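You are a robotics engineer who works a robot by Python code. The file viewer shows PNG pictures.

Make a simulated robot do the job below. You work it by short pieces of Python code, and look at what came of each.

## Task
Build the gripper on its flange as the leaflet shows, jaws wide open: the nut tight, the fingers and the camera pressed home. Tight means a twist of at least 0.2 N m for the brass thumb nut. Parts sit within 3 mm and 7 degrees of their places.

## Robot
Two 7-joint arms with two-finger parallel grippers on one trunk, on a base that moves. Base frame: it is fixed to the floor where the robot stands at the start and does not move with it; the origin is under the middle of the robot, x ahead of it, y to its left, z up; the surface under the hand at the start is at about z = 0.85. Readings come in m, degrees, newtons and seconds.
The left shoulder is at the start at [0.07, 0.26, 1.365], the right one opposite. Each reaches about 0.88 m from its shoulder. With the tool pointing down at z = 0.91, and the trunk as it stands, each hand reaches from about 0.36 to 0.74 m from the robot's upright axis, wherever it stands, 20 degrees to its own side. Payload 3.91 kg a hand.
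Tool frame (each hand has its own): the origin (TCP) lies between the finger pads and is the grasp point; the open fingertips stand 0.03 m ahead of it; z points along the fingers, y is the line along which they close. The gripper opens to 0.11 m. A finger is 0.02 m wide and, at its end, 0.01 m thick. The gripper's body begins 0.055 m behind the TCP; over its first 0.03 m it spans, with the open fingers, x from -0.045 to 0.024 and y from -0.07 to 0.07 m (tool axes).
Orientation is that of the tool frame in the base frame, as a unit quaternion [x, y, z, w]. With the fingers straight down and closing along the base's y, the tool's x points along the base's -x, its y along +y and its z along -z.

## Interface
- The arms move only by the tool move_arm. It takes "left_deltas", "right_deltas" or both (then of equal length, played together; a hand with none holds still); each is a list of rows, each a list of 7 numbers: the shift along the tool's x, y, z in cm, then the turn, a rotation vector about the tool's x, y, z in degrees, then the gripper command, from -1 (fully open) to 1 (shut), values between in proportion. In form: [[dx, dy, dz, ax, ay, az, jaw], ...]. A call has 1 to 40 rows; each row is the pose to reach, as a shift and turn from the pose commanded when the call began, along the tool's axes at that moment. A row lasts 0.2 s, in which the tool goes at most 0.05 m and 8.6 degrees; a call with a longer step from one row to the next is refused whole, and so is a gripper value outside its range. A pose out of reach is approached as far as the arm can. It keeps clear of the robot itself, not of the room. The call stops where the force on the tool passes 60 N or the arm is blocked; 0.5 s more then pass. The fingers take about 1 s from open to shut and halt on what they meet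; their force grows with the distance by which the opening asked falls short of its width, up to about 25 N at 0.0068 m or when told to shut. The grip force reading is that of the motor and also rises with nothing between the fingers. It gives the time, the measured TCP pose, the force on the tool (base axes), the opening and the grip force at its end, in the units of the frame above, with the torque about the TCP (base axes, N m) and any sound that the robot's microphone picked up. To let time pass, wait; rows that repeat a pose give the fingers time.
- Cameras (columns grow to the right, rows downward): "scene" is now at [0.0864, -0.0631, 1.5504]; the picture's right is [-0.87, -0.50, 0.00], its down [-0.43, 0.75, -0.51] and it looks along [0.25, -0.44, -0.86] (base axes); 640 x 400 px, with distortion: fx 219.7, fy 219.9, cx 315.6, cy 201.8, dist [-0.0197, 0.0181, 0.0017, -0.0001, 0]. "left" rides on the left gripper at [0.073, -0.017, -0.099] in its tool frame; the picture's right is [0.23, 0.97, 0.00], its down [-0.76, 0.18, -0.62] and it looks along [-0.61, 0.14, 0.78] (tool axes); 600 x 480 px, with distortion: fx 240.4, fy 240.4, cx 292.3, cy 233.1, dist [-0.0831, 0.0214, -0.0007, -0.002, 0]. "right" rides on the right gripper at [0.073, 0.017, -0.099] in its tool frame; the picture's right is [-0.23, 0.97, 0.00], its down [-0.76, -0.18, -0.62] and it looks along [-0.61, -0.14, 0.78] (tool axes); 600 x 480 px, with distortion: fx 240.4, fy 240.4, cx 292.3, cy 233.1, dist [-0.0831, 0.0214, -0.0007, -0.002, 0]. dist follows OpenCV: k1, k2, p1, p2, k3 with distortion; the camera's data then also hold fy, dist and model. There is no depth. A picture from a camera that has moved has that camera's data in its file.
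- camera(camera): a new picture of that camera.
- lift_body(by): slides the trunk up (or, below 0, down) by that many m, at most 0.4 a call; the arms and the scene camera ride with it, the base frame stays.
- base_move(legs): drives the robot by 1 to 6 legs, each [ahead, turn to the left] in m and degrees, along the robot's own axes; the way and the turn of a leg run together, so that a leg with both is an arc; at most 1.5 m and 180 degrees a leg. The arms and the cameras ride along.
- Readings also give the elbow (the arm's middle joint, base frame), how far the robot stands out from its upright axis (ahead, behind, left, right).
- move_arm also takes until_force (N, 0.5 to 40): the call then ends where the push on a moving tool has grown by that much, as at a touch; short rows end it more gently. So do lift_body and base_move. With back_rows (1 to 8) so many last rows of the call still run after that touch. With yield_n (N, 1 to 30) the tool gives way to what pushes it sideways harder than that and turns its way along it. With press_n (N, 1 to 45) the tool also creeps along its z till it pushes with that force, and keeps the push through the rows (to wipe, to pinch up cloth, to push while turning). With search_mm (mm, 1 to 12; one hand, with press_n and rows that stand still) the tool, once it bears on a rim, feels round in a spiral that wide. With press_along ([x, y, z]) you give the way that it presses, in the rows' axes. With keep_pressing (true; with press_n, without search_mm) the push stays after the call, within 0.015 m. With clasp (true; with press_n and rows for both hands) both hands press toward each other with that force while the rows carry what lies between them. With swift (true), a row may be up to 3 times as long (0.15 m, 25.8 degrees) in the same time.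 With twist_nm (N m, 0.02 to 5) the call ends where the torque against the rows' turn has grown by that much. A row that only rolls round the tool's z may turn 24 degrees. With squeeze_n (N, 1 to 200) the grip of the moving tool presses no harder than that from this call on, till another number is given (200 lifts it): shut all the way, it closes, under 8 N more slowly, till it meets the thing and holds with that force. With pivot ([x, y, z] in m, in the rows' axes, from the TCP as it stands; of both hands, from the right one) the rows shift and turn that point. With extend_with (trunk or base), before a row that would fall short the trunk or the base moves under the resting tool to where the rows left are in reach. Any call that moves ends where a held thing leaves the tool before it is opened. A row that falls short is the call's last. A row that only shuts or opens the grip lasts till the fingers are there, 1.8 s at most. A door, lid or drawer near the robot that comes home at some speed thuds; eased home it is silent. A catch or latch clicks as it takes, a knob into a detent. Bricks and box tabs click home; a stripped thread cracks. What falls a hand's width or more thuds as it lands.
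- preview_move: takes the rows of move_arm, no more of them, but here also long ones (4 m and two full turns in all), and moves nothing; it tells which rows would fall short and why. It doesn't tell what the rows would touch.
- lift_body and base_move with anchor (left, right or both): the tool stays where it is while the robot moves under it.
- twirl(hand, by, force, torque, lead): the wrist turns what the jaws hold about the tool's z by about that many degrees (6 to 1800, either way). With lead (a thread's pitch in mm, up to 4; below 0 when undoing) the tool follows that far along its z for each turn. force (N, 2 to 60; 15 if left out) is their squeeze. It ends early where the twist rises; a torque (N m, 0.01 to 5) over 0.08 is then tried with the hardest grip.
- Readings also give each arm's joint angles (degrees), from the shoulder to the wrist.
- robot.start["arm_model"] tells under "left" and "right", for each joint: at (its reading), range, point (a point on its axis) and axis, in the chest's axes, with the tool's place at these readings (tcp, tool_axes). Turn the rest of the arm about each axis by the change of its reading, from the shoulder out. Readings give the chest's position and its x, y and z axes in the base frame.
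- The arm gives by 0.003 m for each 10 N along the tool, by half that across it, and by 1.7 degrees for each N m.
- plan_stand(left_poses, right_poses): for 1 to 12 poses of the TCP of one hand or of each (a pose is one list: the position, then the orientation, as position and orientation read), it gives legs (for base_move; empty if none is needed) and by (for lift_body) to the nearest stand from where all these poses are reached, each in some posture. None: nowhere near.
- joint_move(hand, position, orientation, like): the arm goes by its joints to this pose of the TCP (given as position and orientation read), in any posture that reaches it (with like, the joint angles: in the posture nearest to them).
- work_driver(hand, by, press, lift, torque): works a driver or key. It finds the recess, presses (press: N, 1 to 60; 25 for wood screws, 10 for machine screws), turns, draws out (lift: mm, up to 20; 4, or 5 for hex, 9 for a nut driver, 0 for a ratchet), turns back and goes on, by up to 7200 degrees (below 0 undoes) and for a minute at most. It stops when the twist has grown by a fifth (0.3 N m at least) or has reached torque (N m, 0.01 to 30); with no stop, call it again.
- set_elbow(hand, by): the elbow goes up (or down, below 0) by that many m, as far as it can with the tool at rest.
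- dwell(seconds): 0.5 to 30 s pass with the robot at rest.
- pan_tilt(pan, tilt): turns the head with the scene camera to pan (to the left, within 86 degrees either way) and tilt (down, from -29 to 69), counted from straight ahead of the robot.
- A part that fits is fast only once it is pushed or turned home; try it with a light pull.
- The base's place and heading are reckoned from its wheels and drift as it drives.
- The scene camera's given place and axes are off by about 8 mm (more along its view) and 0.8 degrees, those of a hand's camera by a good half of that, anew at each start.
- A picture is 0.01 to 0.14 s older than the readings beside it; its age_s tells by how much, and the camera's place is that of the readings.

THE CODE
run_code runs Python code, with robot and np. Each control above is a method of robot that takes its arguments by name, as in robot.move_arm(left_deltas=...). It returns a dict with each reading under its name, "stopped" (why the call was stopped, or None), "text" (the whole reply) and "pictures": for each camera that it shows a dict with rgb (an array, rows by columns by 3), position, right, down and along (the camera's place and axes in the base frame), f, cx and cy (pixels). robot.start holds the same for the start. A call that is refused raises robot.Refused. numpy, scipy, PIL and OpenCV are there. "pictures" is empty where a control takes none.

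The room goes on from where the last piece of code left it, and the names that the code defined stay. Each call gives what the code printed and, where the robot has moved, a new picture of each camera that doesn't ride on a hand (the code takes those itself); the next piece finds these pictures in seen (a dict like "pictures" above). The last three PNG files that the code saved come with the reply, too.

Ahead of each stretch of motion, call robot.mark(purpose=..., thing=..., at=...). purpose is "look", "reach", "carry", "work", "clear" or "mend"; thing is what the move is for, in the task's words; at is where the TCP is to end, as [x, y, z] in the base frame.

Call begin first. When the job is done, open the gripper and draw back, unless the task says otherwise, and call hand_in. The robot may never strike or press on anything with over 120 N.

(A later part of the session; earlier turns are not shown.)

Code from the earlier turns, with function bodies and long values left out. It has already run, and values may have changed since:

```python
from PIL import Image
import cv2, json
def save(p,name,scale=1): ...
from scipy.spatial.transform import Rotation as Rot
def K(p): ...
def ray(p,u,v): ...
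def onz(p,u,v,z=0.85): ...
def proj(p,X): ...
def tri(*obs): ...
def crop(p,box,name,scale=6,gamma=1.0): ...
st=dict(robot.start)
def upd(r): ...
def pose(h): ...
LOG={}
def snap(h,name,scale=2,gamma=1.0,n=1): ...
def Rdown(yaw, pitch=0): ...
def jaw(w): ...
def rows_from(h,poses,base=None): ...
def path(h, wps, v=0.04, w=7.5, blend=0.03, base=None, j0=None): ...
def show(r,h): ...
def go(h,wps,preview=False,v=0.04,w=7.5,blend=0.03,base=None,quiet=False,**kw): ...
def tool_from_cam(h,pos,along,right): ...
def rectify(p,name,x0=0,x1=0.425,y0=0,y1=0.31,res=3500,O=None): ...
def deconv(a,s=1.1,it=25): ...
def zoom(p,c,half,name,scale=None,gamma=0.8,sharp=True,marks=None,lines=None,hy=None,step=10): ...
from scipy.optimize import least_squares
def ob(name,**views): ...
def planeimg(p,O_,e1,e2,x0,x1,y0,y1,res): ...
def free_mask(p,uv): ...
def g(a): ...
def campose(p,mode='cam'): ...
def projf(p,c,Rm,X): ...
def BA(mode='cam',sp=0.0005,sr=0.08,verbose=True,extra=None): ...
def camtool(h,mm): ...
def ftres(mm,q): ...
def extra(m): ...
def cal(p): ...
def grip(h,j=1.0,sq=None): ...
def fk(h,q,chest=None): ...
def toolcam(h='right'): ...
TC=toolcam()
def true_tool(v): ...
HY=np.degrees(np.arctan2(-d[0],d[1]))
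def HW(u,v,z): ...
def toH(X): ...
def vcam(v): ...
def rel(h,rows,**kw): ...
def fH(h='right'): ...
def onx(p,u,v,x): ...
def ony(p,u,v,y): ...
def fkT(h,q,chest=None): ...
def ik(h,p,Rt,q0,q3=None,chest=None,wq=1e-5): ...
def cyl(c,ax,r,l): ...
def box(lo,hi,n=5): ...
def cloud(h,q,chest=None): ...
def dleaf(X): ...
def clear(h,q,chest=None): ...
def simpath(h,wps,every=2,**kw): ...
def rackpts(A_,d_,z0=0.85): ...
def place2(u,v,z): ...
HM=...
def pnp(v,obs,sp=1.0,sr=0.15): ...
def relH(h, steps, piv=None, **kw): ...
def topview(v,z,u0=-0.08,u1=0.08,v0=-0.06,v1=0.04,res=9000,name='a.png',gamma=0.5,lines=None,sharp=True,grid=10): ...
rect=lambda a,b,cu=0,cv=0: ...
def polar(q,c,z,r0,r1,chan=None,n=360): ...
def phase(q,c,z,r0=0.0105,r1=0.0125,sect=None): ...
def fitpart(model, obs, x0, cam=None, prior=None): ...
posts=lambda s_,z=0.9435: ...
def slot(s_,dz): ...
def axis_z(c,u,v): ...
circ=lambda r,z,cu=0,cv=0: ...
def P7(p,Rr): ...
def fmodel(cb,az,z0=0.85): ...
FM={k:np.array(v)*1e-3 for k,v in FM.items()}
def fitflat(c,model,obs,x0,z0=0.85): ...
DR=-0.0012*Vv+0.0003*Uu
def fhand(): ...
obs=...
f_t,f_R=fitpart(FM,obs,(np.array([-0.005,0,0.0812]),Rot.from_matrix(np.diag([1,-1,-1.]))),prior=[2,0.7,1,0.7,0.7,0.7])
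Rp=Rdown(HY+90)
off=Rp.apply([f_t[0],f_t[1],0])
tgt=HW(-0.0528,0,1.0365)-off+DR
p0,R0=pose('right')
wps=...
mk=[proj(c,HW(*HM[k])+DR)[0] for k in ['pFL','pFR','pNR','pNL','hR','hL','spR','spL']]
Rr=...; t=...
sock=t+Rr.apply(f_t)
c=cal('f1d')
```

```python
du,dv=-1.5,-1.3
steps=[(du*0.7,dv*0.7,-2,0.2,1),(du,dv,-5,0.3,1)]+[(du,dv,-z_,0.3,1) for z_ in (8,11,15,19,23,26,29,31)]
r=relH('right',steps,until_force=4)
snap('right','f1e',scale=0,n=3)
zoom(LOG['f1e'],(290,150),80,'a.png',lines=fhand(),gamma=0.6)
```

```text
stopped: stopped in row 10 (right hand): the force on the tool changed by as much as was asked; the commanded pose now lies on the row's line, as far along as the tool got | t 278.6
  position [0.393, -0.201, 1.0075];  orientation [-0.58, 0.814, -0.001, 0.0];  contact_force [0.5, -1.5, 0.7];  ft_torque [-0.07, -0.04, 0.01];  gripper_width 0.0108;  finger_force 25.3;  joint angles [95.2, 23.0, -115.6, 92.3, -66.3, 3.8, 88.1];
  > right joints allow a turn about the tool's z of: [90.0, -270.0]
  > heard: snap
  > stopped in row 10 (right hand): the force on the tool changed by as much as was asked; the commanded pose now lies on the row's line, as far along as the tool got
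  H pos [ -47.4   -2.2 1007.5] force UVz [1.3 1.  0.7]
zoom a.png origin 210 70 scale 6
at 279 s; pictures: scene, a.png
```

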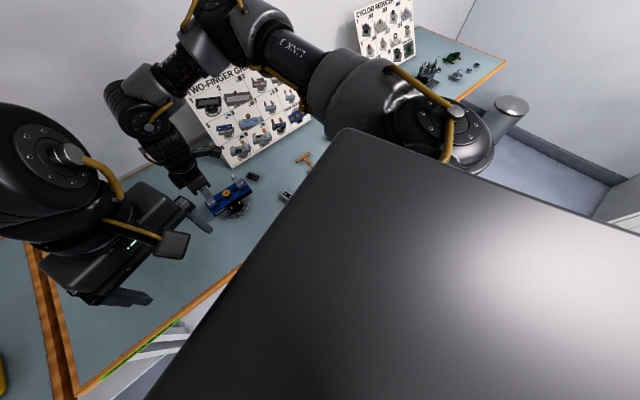

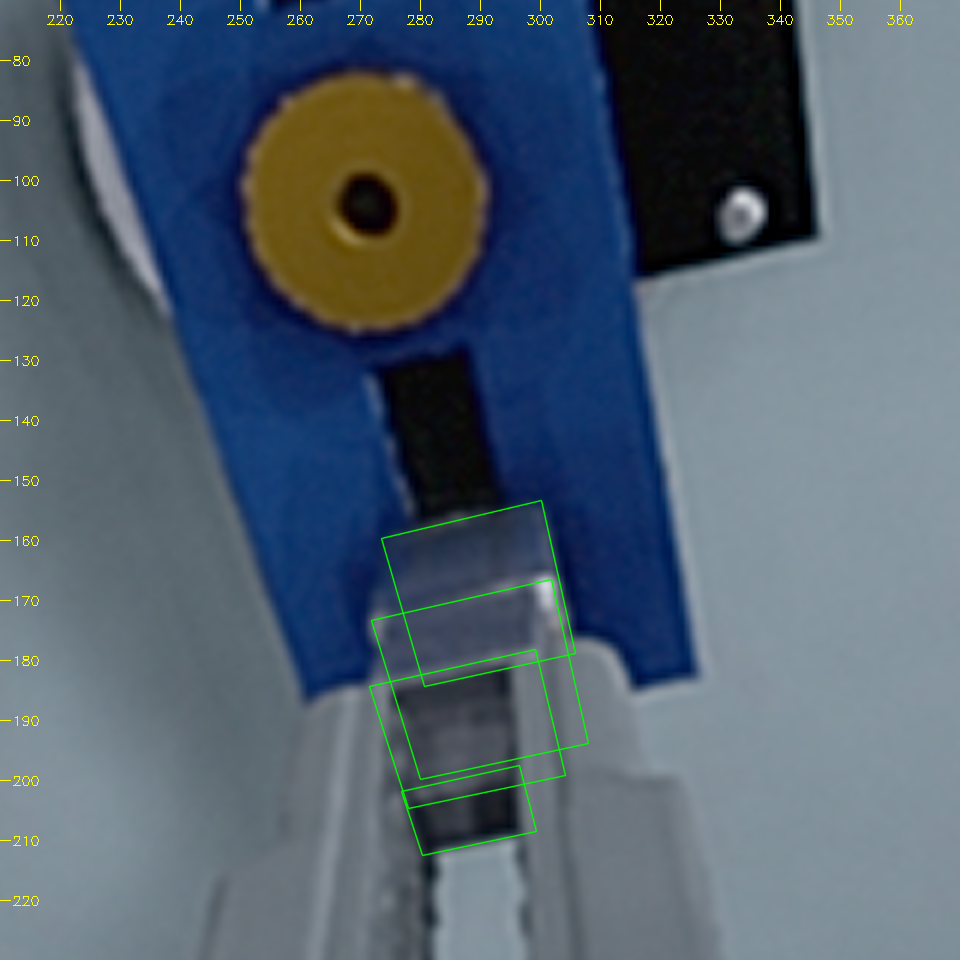

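```python
p0,R0=pose('right')
robot.mark(purpose='work',thing='second finger (press home, light pull)',at=[float(v) for v in p0])
r=rel('right',[[0,0,0,0,0,0,1]]*4,press_n=16)
print(np.round(toH(st['right_position'])*1e3,1),fH())
r=rel('right',[[0,0,-0.1*k,0,0,0,1] for k in (2,4,6,8,10)],until_force=float(np.clip(fH()[2]+4,4,25)))
print(np.round(toH(st['right_position'])*1e3,1),fH())
snap('right','f1f',scale=0,n=3)
zoom(LOG['f1f'],(290,150),80,'a.png',lines=fhand(),gamma=0.6)
```

```text
stopped: None | t 279.6
  position [0.3931, -0.2008, 1.0074];  orientation [-0.58, 0.814, -0.002, -0.001];  contact_force [0.1, -3.6, 17.0];  ft_torque [-0.15, 0.09, 0.04];  gripper_width 0.0108;  finger_force 24.9;  joint angles [95.0, 22.8, -115.6, 91.9, -66.4, 3.7, 87.9];
  > right joints allow a turn about the tool's z of: [90.0, -270.0]
[ -47.6   -2.2 1007.4] [ 3.3648  1.2839 17.    ]
stopped: None | t 280.9
  position [0.3932, -0.2004, 1.0095];  orientation [-0.58, 0.815, -0.002, 0.0];  contact_force [1.9, -0.3, -4.9];  ft_torque [-0.05, -0.14, -0.03];  gripper_width 0.0108;  finger_force 24.9;  joint angles [95.2, 23.2, -115.3, 92.9, -66.5, 3.4, 88.3];
  > right joints allow a turn about the tool's z of: [90.0, -270.0]
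[ -48.    -2.2 1009.5] [-0.3446  1.8924 -4.9   ]
zoom a.png origin 210 70 scale 6
at 281 s; pictures: scene, a.png
```

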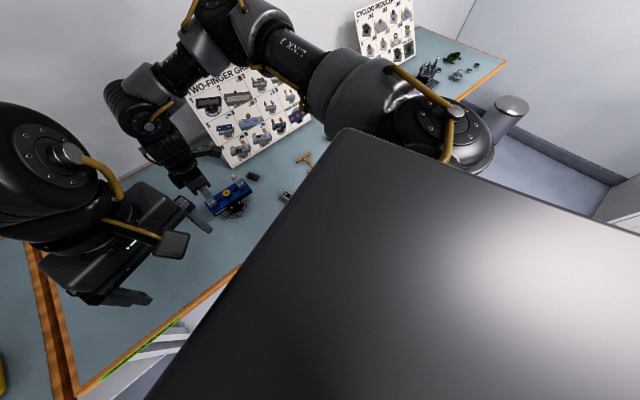

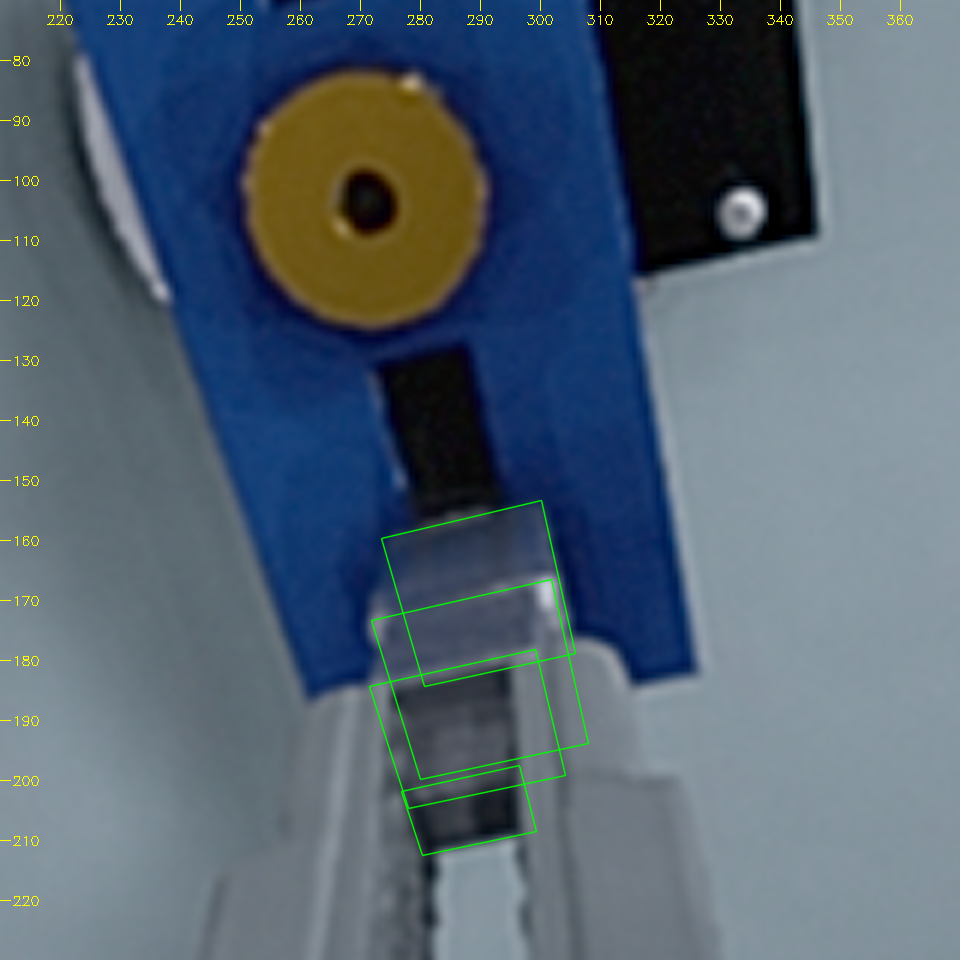

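```python
def views(X,maxd=0.45):
    out=[]
    for k,p in LOG.items():
        if p.get('cam') not in('right','left') or 'tp' not in p: continue
        c=cal(k);d=np.array(X)-c['position']
        if d@c['along']<=0.05: continue
        xy=np.array([d@c['right'],d@c['down']])/(d@c['along'])
        if np.abs(xy).max()>1.5: continue
        uv=proj(c,X)[0]
        if 8<uv[0]<592 and 8<uv[1]<(300 if p['cam']=='right' else 470) and np.linalg.norm(d)<maxd: out.append((k,np.round(uv),round(float(np.linalg.norm(d)),3),np.round(c['position'],3)))
    return sorted(out,key=lambda a:a[2])
for nm,X in [('padB',[0.1525,-0.456,0.87]),('padA',[0.236,-0.708,0.87])]:
    print(nm)
    for v in views(X)[:14]: print('  ',v)
```

```text
padB
   ('p3', array([124., 268.]), 0.206, array([ 0.209, -0.617,  0.987]))
   ('p2', array([125., 268.]), 0.207, array([ 0.209, -0.617,  0.987]))
   ('p1', array([139., 242.]), 0.224, array([ 0.207, -0.618,  1.014]))
   ('c1', array([267., 292.]), 0.26, array([ 0.312, -0.585,  1.028]))
   ('bush1', array([418., 274.]), 0.271, array([ 0.17 , -0.676,  1.027]))
   ('f2b', array([576.,  72.]), 0.279, array([ 0.265, -0.287,  1.062]))
   ('p0', array([194., 183.]), 0.314, array([ 0.219, -0.618,  1.131]))
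   ('f1c', array([455., 285.]), 0.322, array([ 0.128, -0.732,  1.033]))
   ('f2a', array([507.,  91.]), 0.324, array([ 0.28 , -0.289,  1.117]))
   ('f1b', array([456., 284.]), 0.324, array([ 0.129, -0.735,  1.034]))
   ('f1a', array([442., 270.]), 0.336, array([ 0.129, -0.732,  1.059]))
   ('h6', array([573., 242.]), 0.375, array([ 0.44 , -0.288,  1.042]))
   ('h5', array([570., 238.]), 0.379, array([ 0.44 , -0.287,  1.049]))
   ('h3', array([564., 236.]), 0.381, array([ 0.44 , -0.288,  1.054]))
padA
   ('bush3', array([101.,  67.]), 0.136, array([ 0.169, -0.673,  0.984]))
   ('bush2', array([101.,  67.]), 0.137, array([ 0.169, -0.672,  0.984]))
   ('bush1', array([156.,  67.]), 0.173, array([ 0.17 , -0.676,  1.027]))
   ('f1c', array([218., 200.]), 0.197, array([ 0.128, -0.732,  1.033]))
   ('f1b', array([221., 200.]), 0.198, array([ 0.129, -0.735,  1.034]))
   ('c1', array([542.,  58.]), 0.214, array([ 0.312, -0.585,  1.028]))
   ('f1a', array([224., 183.]), 0.219, array([ 0.129, -0.732,  1.059]))
   ('ov1', array([227.,  77.]), 0.32, array([ 0.166, -0.694,  1.182]))
at 281 s; pictures: none, as the robot has not moved
```

```python
def multi(X,names,name='a.png',half=30,scale=8,gamma=0.7,cols=3,linesf=None):
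    ims=[]
    for k in names:
        c=cal(k);uv=proj(c,X)[0]
        im=zoom(LOG[k],uv,half,None,scale=scale,gamma=gamma,lines=None if linesf is None else [proj(c,l) for l in linesf])
        cv2.putText(im,k,(im.shape[1]-70,im.shape[0]-10),0,0.7,(255,255,255),2);ims.append(im)
    while len(ims)%cols: ims.append(np.zeros_like(ims[0]))
    Image.fromarray(np.vstack([np.hstack(ims[i:i+cols]) for i in range(0,len(ims),cols)])).save(name)
multi([0.1525,-0.456,0.868],['p3','p1','c1','bush1','f2b','p0','f2a','f1a','h6'],half=25,scale=9)
multi([0.236,-0.708,0.868],['bush3','bush1','f1b','c1','f1a','ov1'],'b.png',half=40,scale=6)
```

```text
zoom None origin 101 240 scale 9
zoom None origin 115 216 scale 9
zoom None origin 242 266 scale 9
zoom None origin 392 247 scale 9
zoom None origin 548 47 scale 9
zoom None origin 170 157 scale 9
zoom None origin 481 66 scale 9
zoom None origin 416 244 scale 9
zoom None origin 547 216 scale 9
zoom None origin 64 27 scale 6
zoom None origin 118 27 scale 6
zoom None origin 182 159 scale 6
zoom None origin 499 18 scale 6
zoom None origin 184 142 scale 6
zoom None origin 188 37 scale 6
at 281 s; pictures: a.png, b.png
```

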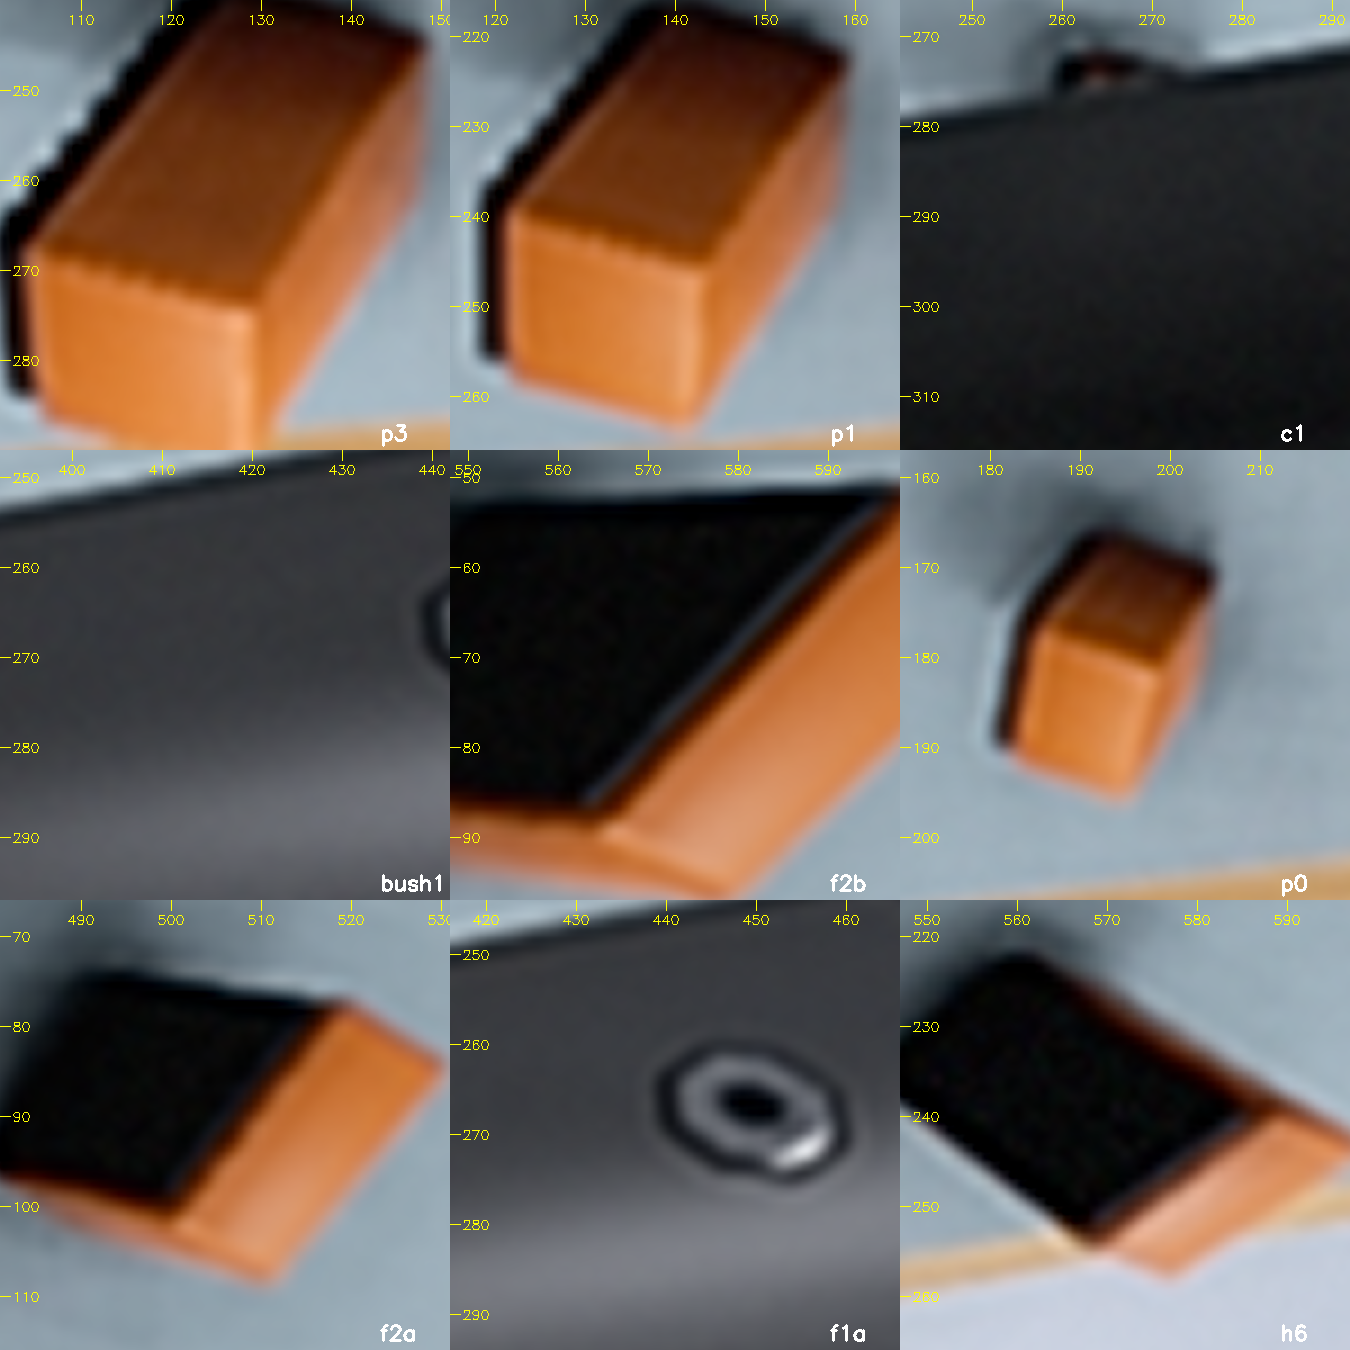

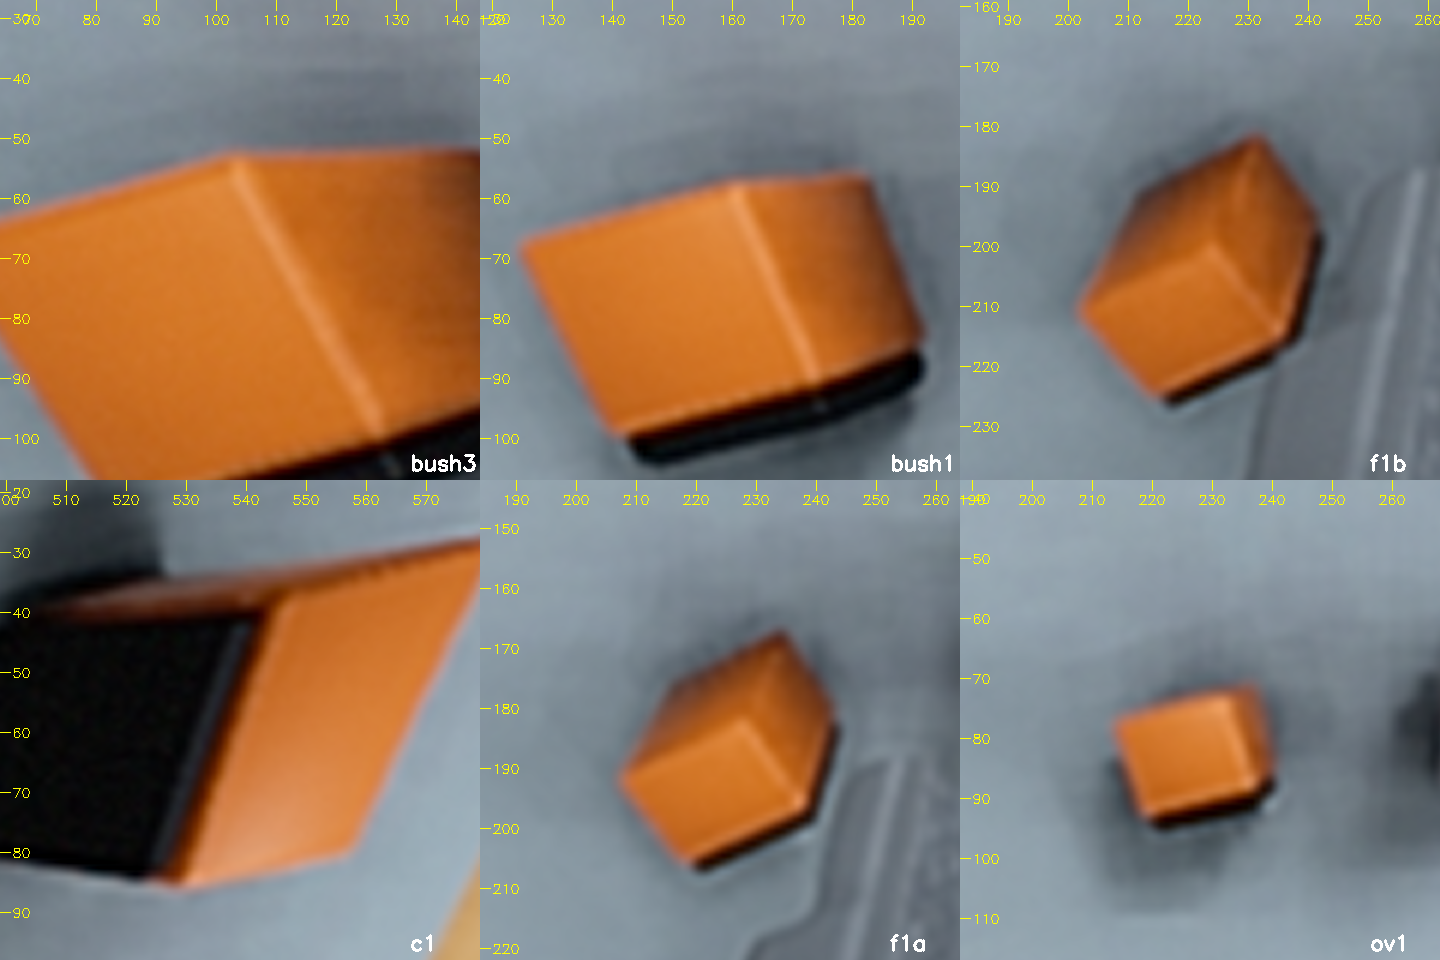

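```python
def PMf(D,W,H):
    return {a+b+c_:np.array([(D/2 if b=='I' else -D/2),(W/2 if c_=='L' else -W/2),(H if a=='t' else 0)])*1e-3 for a in 'tg' for b in 'IO' for c_ in 'LR'}
OB=[('bush1',0,{'tIL':(175,91),'tIR':(140,100.5),'tOL':(160.5,57),'tOR':(124.5,67),'gOL':(183,55.5),'gIL':(192.5,84)}),
    ('f1b',1,{'tOR':(201.5,210.5),'tOL':(224,199.5),'tIL':(237,215.5),'tIR':(214.5,226),'gOL':(232,181),'gOR':(211,191.5),'gIL':(242,197)}),
    ('p1',2,{'tIR':(121.3,238.8),'tOR':(143.7,245.5),'tOL':(143.2,264.3),'tIL':(121.5,258.3),'gOR':(159.8,221.5),'gOL':(158.5,238)}),
    ('f2a',3,{'tIR':(500.3,102),'tIL':(519,76.5),'tOL':(530.5,84.5),'tOR':(511,109)}),
    ('p0',2,{'tIR':(185,176.5),'tOR':(199,181),'tOL':(195.7,196.3),'tIL':(182.3,191.7),'gOR':(205.5,170)})]
OB[3]=('f2a',3,{'tIL':(500.3,102),'tIR':(519,76.5),'tOR':(530.5,84.5),'tOL':(511,109)})
def f(x):
    M=PMf(*x[:3]);o=[]
    for k,i,ob in OB:
        px,py,az=x[3+3*i:6+3*i]
        X=np.array([M[q] for q in ob]);o.append((proj(cal(k),np.array([px,py,0.85])+Rot.from_euler('z',az,degrees=True).apply(X))-np.array(list(ob.values()))).ravel())
    return np.concatenate(o)
s=least_squares(f,[17,21,31,0.236,-0.708,70,0.236,-0.708,70,0.1525,-0.456,30,0.1525,-0.456,30],x_scale=[1,1,1]+[1e-3,1e-3,1]*4)
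print(s.x[:3],s.x[3:].reshape(-1,3));print(np.round(s.fun,1))
```

```text
[16.0472 21.1931 30.5385] [[ 0.2389 -0.7038 69.112 ]
 [ 0.2403 -0.7042 68.9354]
 [ 0.1525 -0.4557 40.5994]
 [ 0.1524 -0.4554 39.5524]]
[ 0.   0.2  0.1 -0.3  0.5 -0.1 -0.6  0.2 -0.6 -0.1  0.5  0.3  0.   0.2  0.2  0.3 -0.6  0.4 -0.1 -0.2 -0.2  0.2  0.5 -0.2  0.3 -0.9 -0.8 -0.4 -0.8 -0.8 -0.8
 -1.1 -0.  -0.6 -0.2 -0.5 -0.4  0.9 -0.7 -0.4 -0.1  0.4  0.5  0.2  0.3 -0.3  0.7  0.7  0.7  1.   0.9  0.6  0.9  0.7  1.4  0.8]
at 281 s; pictures: none, as the robot has not moved
```

```python
PM=PMf(16.05,21.2,30.5)
def pmodel(cb,az,z0=0.85):
    Rz=Rot.from_euler('z',az,degrees=True);o=np.array([cb[0],cb[1],z0])
    ring=lambda a:np.array([o+Rz.apply(PM[a+k]) for k in ['IL','IR','OR','OL','IL']])
    return [ring('t'),ring('g')]+[np.array([o+Rz.apply(PM['t'+k]),o+Rz.apply(PM['g'+k])]) for k in ['IL','IR','OR','OL']]
pB=np.array([0.1520,-0.4555,0])
p0,R0=pose('right')
jo=jaw(0.040)
wps=[(p0+[0,0,0.045],R0,jo),(np.array([0.27,-0.33,1.045]),Rdown(56),jo),(pB+[0,0,0.965],Rdown(40),jo),(pB+[0,0,0.922],Rdown(40),jo)]
simpath('right',wps)
r=go('right',wps,preview=True)
if 'every row' in r['text']:
    robot.mark(purpose='clear',thing='second finger',at=[float(p0[0]),float(p0[1]),float(p0[2])])
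    grip('right',jaw(0.026))
    robot.mark(purpose='reach',thing='first pad',at=[float(pB[0]),float(pB[1]),0.890])
    go('right',wps)
    snap('right','pb1',scale=0,n=3)
    c=cal('pb1')
    zoom(LOG['pb1'],(290,170),60,'a.png',lines=[proj(c,l) for l in pmodel(pB,40)])
    zoom(LOG['pb1'],(290,170),60,'b.png')
```

```text
14 end q [  86.   74. -127.  123.  -55.  -22.   92.] leaflet {'hand': 202, 'neck': 244, 'j6': 253, 'j5': 278, 'fore': 306, 'elbow': 324} wall 355
14 every row is in reach
stopped: None | t 282.5
  position [0.3921, -0.2008, 1.0109];  orientation [-0.579, 0.815, -0.003, 0.004];  contact_force [0.3, -0.6, -1.0];  ft_torque [-0.02, 0.0, 0.01];  gripper_width 0.0263;  finger_force 0.0;  joint angles [95.2, 23.3, -115.2, 93.1, -66.5, 3.1, 88.5];
  > right joints allow a turn about the tool's z of: [90.0, -270.0]
stopped: None | t 285.8
  position [0.1534, -0.4561, 0.9241];  orientation [-0.344, 0.939, 0.002, -0.005];  contact_force [-0.2, 0.3, -0.2];  ft_torque [0.02, 0.01, -0.01];  gripper_width 0.0399;  finger_force 0.1;  joint angles [82.1, 74.5, -121.5, 122.1, -56.9, -21.1, 91.5];
  > right joints allow a turn about the tool's z of: [80.0, -260.0]
zoom a.png origin 230 110 scale 8
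zoom b.png origin 230 110 scale 8
at 286 s; pictures: scene, a.png, b.png
```

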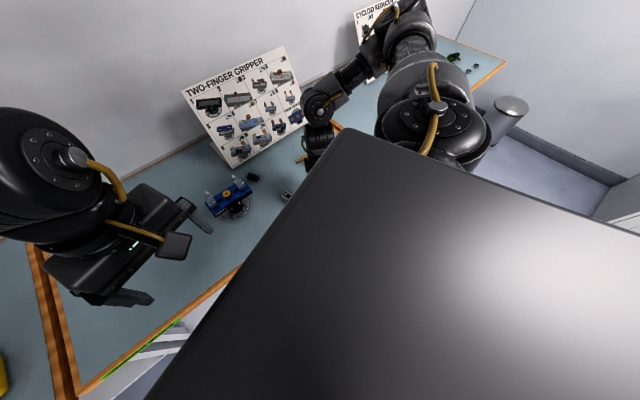

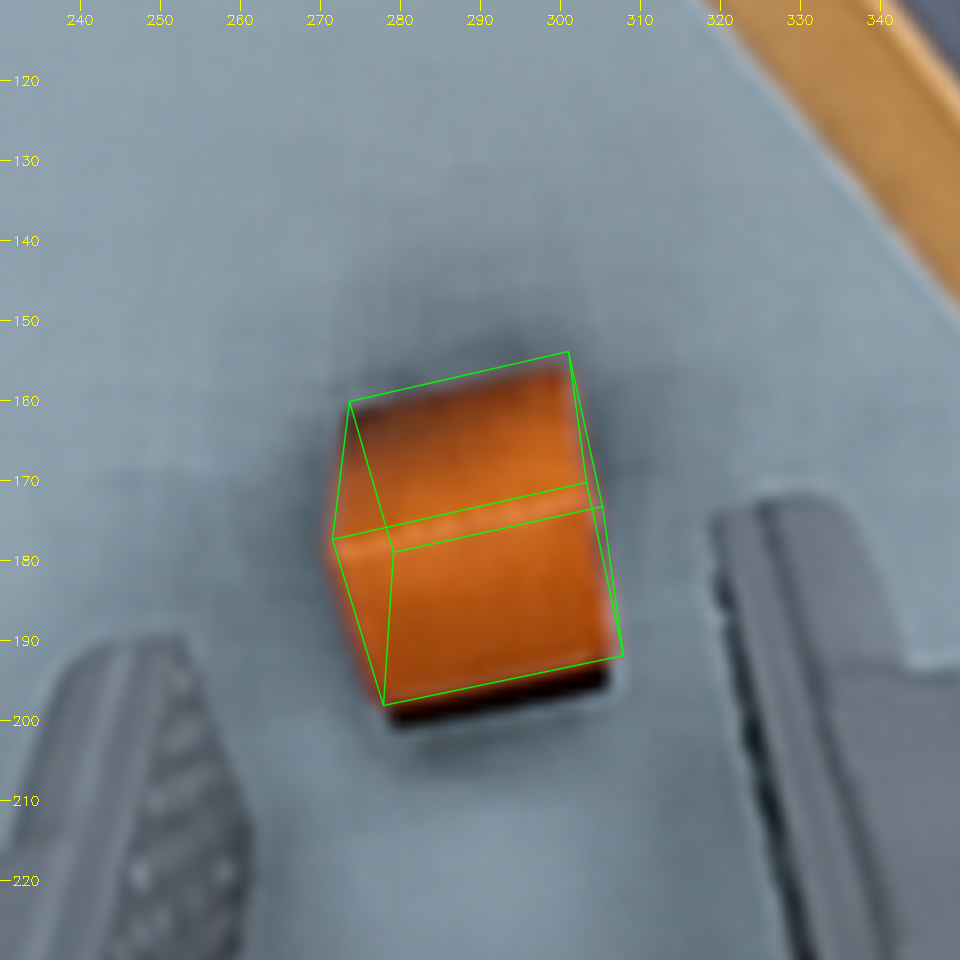

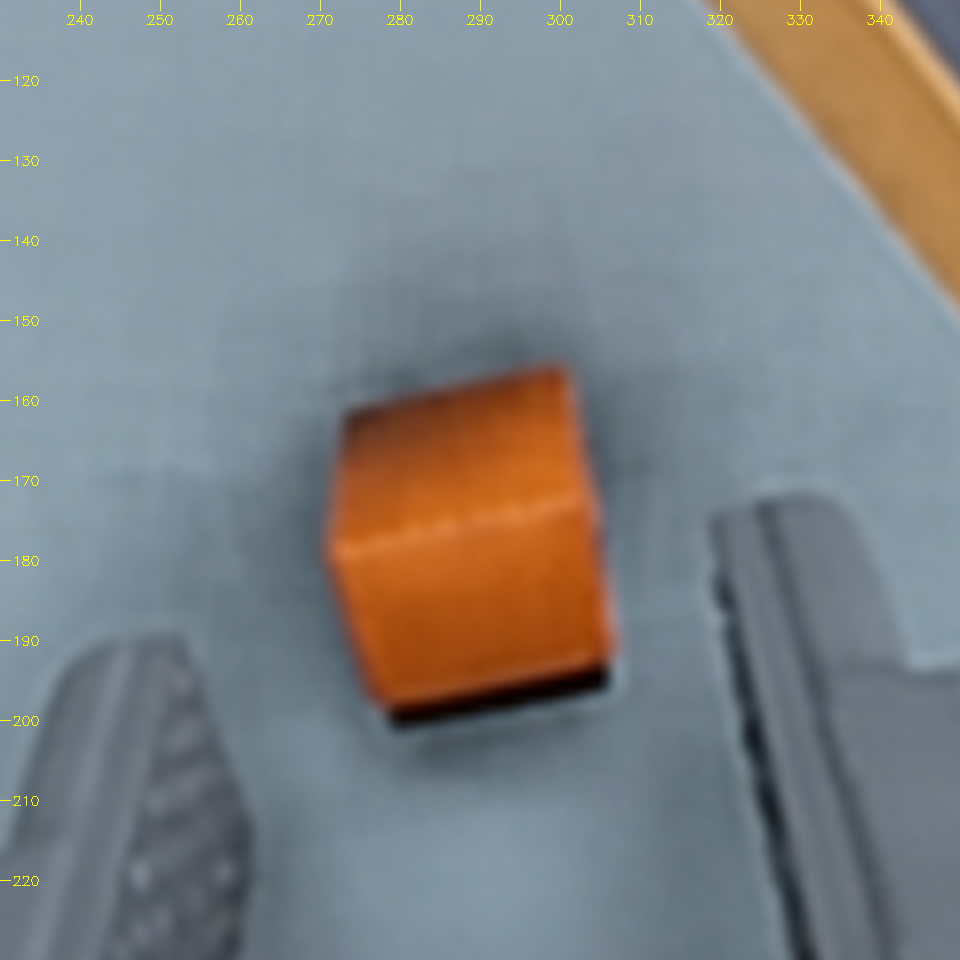

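```python
obs={'tOR':(270.8,178.2),'tOL':(303.6,171),'tIL':(307.2,192),'tIR':(276.7,198.6),'gOR':(273.2,161.2),'gOL':(300.8,154.9)}
x=fitflat(cal('pb1'),PM,obs,[pB[0],pB[1],40])
p0,R0=pose('right');print(p0,(R0*Rdown(x[2]).inv()).as_rotvec(degrees=True))
g=np.array([x[0],x[1],0.8915]);Rg=Rdown(x[2])
go('right',[(np.array([x[0],x[1],0.912]),Rg,jaw(0.036)),(g,Rg,jaw(0.032))],v=0.02,blend=0.005)
snap('right','pb2',scale=0,n=2)
zoom(LOG['pb2'],(290,200),60,'a.png',lines=[proj(cal('pb2'),l) for l in pmodel(x[:2],x[2])])
```

```text
fit [ 0.1526 -0.4556 39.4514] res [ 0.3 -0.3 -0.8  0.2  0.1  0.7  0.6  0.1  0.1 -0.5 -0.2 -0.3]
[ 0.1534 -0.4561  0.9241] [0.0224 0.6167 0.789 ]
stopped: None | t 286.9
  position [0.1527, -0.456, 0.8921];  orientation [-0.337, 0.941, -0.004, -0.001];  contact_force [1.4, 0.2, -0.3];  ft_torque [0.02, 0.02, 0.01];  gripper_width 0.0321;  finger_force 0.1;  joint angles [76.5, 72.2, -122.1, 118.2, -50.3, -23.6, 89.3];
  > right joints allow a turn about the tool's z of: [80.0, -260.0]
zoom a.png origin 230 140 scale 8
at 287 s; pictures: scene, a.png
```

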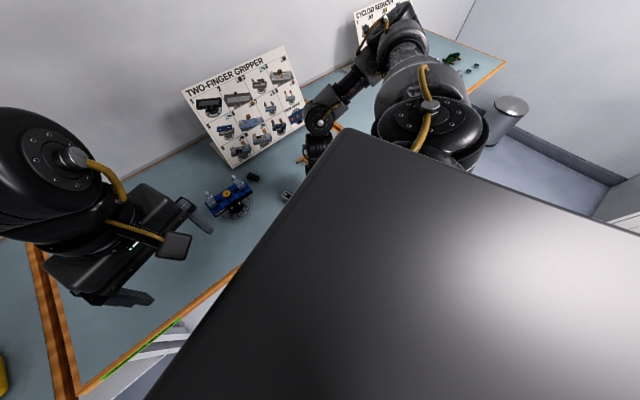

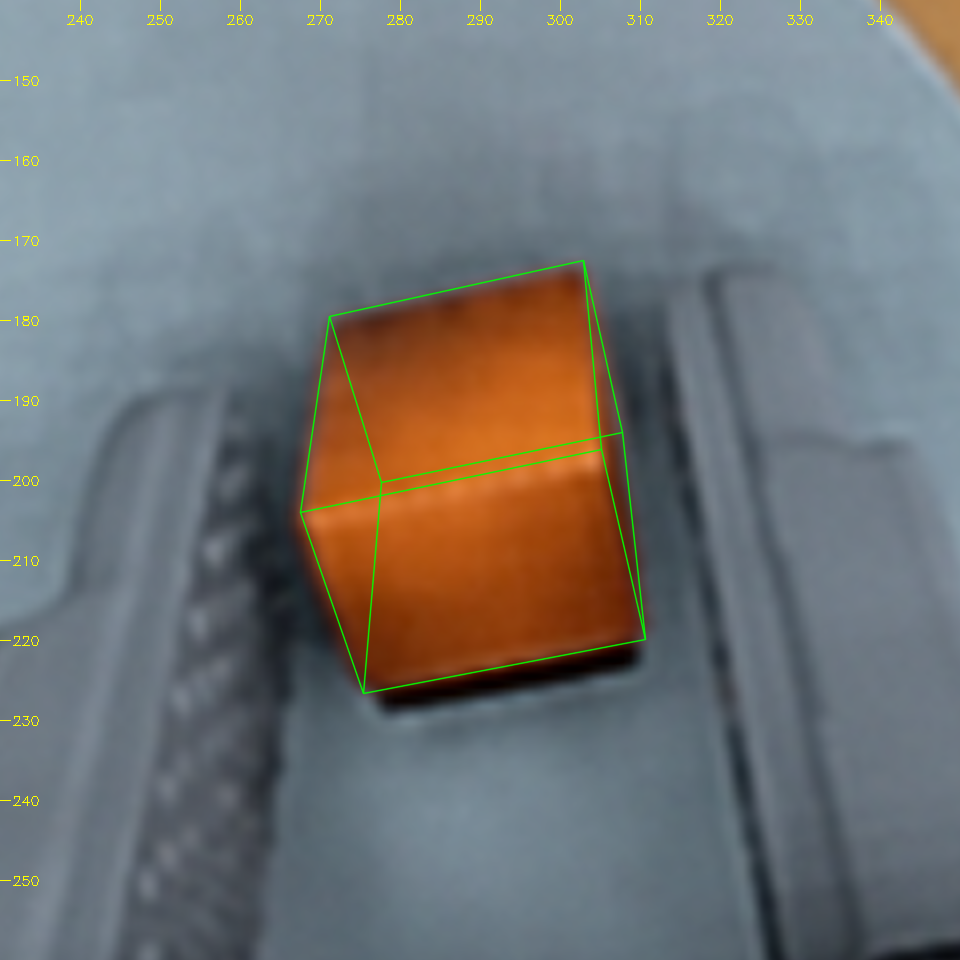

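```python
grip('right',1.0)
snap('right','pb3',scale=0,n=3)
zoom(LOG['pb3'],(290,200),40,'a.png',lines=[proj(cal('pb3'),l) for l in pmodel(x[:2],x[2])])
zoom(LOG['pb3'],(290,200),40,'b.png')
```

```text
stopped: None | t 287.7
  position [0.1516, -0.4553, 0.8912];  orientation [-0.337, 0.941, -0.004, 0.0];  contact_force [-0.5, -0.4, 0.5];  ft_torque [0.01, 0.0, 0.01];  gripper_width 0.0213;  finger_force 24.8;  joint angles [76.4, 72.1, -122.1, 118.3, -50.3, -23.8, 89.3];
  > right joints allow a turn about the tool's z of: [80.0, -260.0]
zoom a.png origin 250 160 scale 12
zoom b.png origin 250 160 scale 12
at 288 s; pictures: scene, a.png, b.png
```

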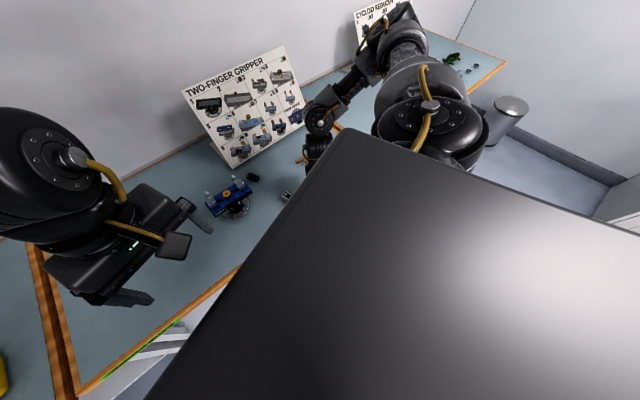

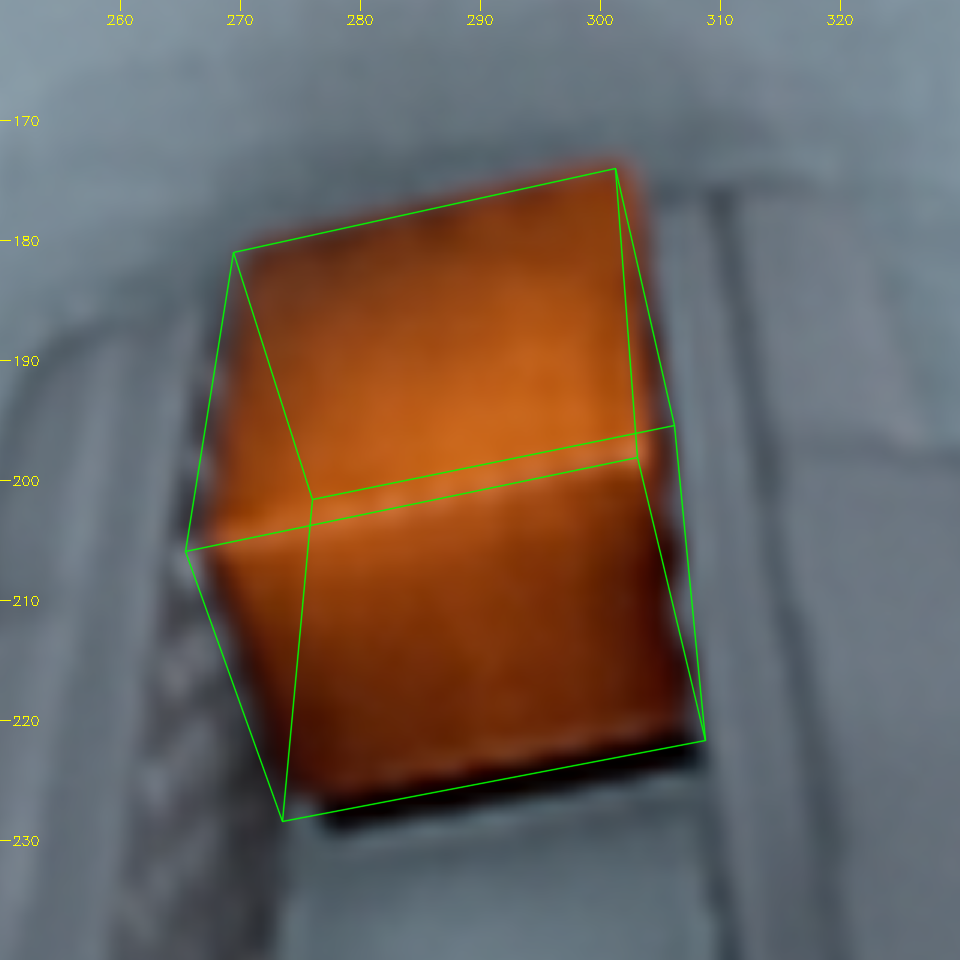

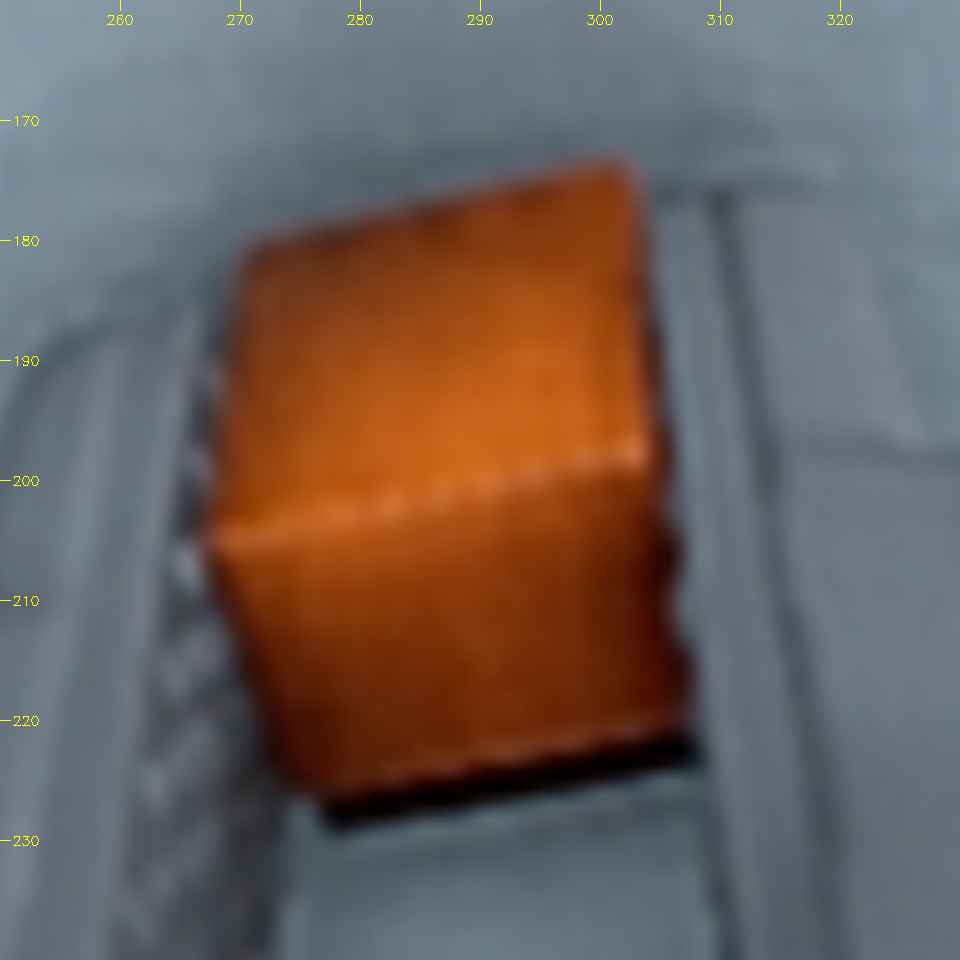

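```python
obs={'tOR':(267.0,204.8),'tOL':(304.8,196.8),'tIR':(274.8,227.2),'gOR':(270.7,180.2),'gOL':(302.8,173)}
d_t,d_R=fitpart(PM,obs,(np.array([0,0,0.0415]),Rot.from_matrix(np.diag([-1,1,-1.]))),prior=[2,0.7,1,0.5,0.5,0.5])
print(d_t,d_R.as_matrix().round(3))
def dhand(): return [proj(TC,d_t+d_R.apply(l)) for l in pmodel([0,0],0,0)]
Rp=Rdown(HY+90)
off=Rp.apply([d_t[0],d_t[1],0])
tgt=HW(0.0455,0,1.0105+d_t[2])-off+DR
print(tgt,toH(tgt))
p0,R0=pose('right')
wps=[(p0+[0,0,0.04],R0,1),(np.array([0.24,-0.385,1.045]),Rdown(56),1),(tgt+[-0.01,-0.008,0.018],Rp,1),(tgt,Rp,1)]
simpath('right',wps)
r=go('right',wps,preview=True)
if 'every row' in r['text']:
    robot.mark(purpose='carry',thing='first pad',at=[float(tgt[0]),float(tgt[1]),1.018])
    go('right',wps)
    snap('right','pb4',scale=0,n=3)
    c=cal('pb4')
    fR=lambda s_,dr=DR: fmodel((HW(s_*0.0528,0,0)+dr)[:2],HY+90*s_,0.9265)
    zoom(LOG['pb4'],(290,170),70,'a.png',lines=dhand()+[proj(c,l) for l in fR(1)],gamma=0.6)
    zoom(LOG['pb4'],(290,170),70,'b.png',gamma=0.6)
```

```text
part d [-0.43  0.32  0.08 -0.2  -0.15  0.06] rms 0.15
[-0.0004  0.0003  0.0416] [[-1.    -0.001  0.003]
 [-0.001  1.    -0.003]
 [-0.003 -0.003 -1.   ]]
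[ 0.3633 -0.2898  1.0521] [ 0.0462 -0.0009  1.0521]
12 end q [  98.   38. -111.  104.  -73.    3.   84.] leaflet {'hand': 179, 'neck': 230, 'j6': 257, 'j5': 271, 'fore': 300, 'elbow': 346} wall 354
12 every row is in reach
stopped: None | t 290.6
  position [0.3638, -0.2919, 1.053];  orientation [-0.576, 0.817, 0.003, 0.003];  contact_force [0.2, 0.3, 0.4];  ft_torque [-0.01, -0.01, -0.03];  gripper_width 0.0213;  finger_force 25.0;  joint angles [101.3, 38.1, -114.5, 103.8, -70.5, 4.6, 84.1];
  > right joints allow a turn about the tool's z of: [90.0, -260.0]
zoom a.png origin 220 100 scale 7
zoom b.png origin 220 100 scale 7
at 291 s; pictures: scene, a.png, b.png
```

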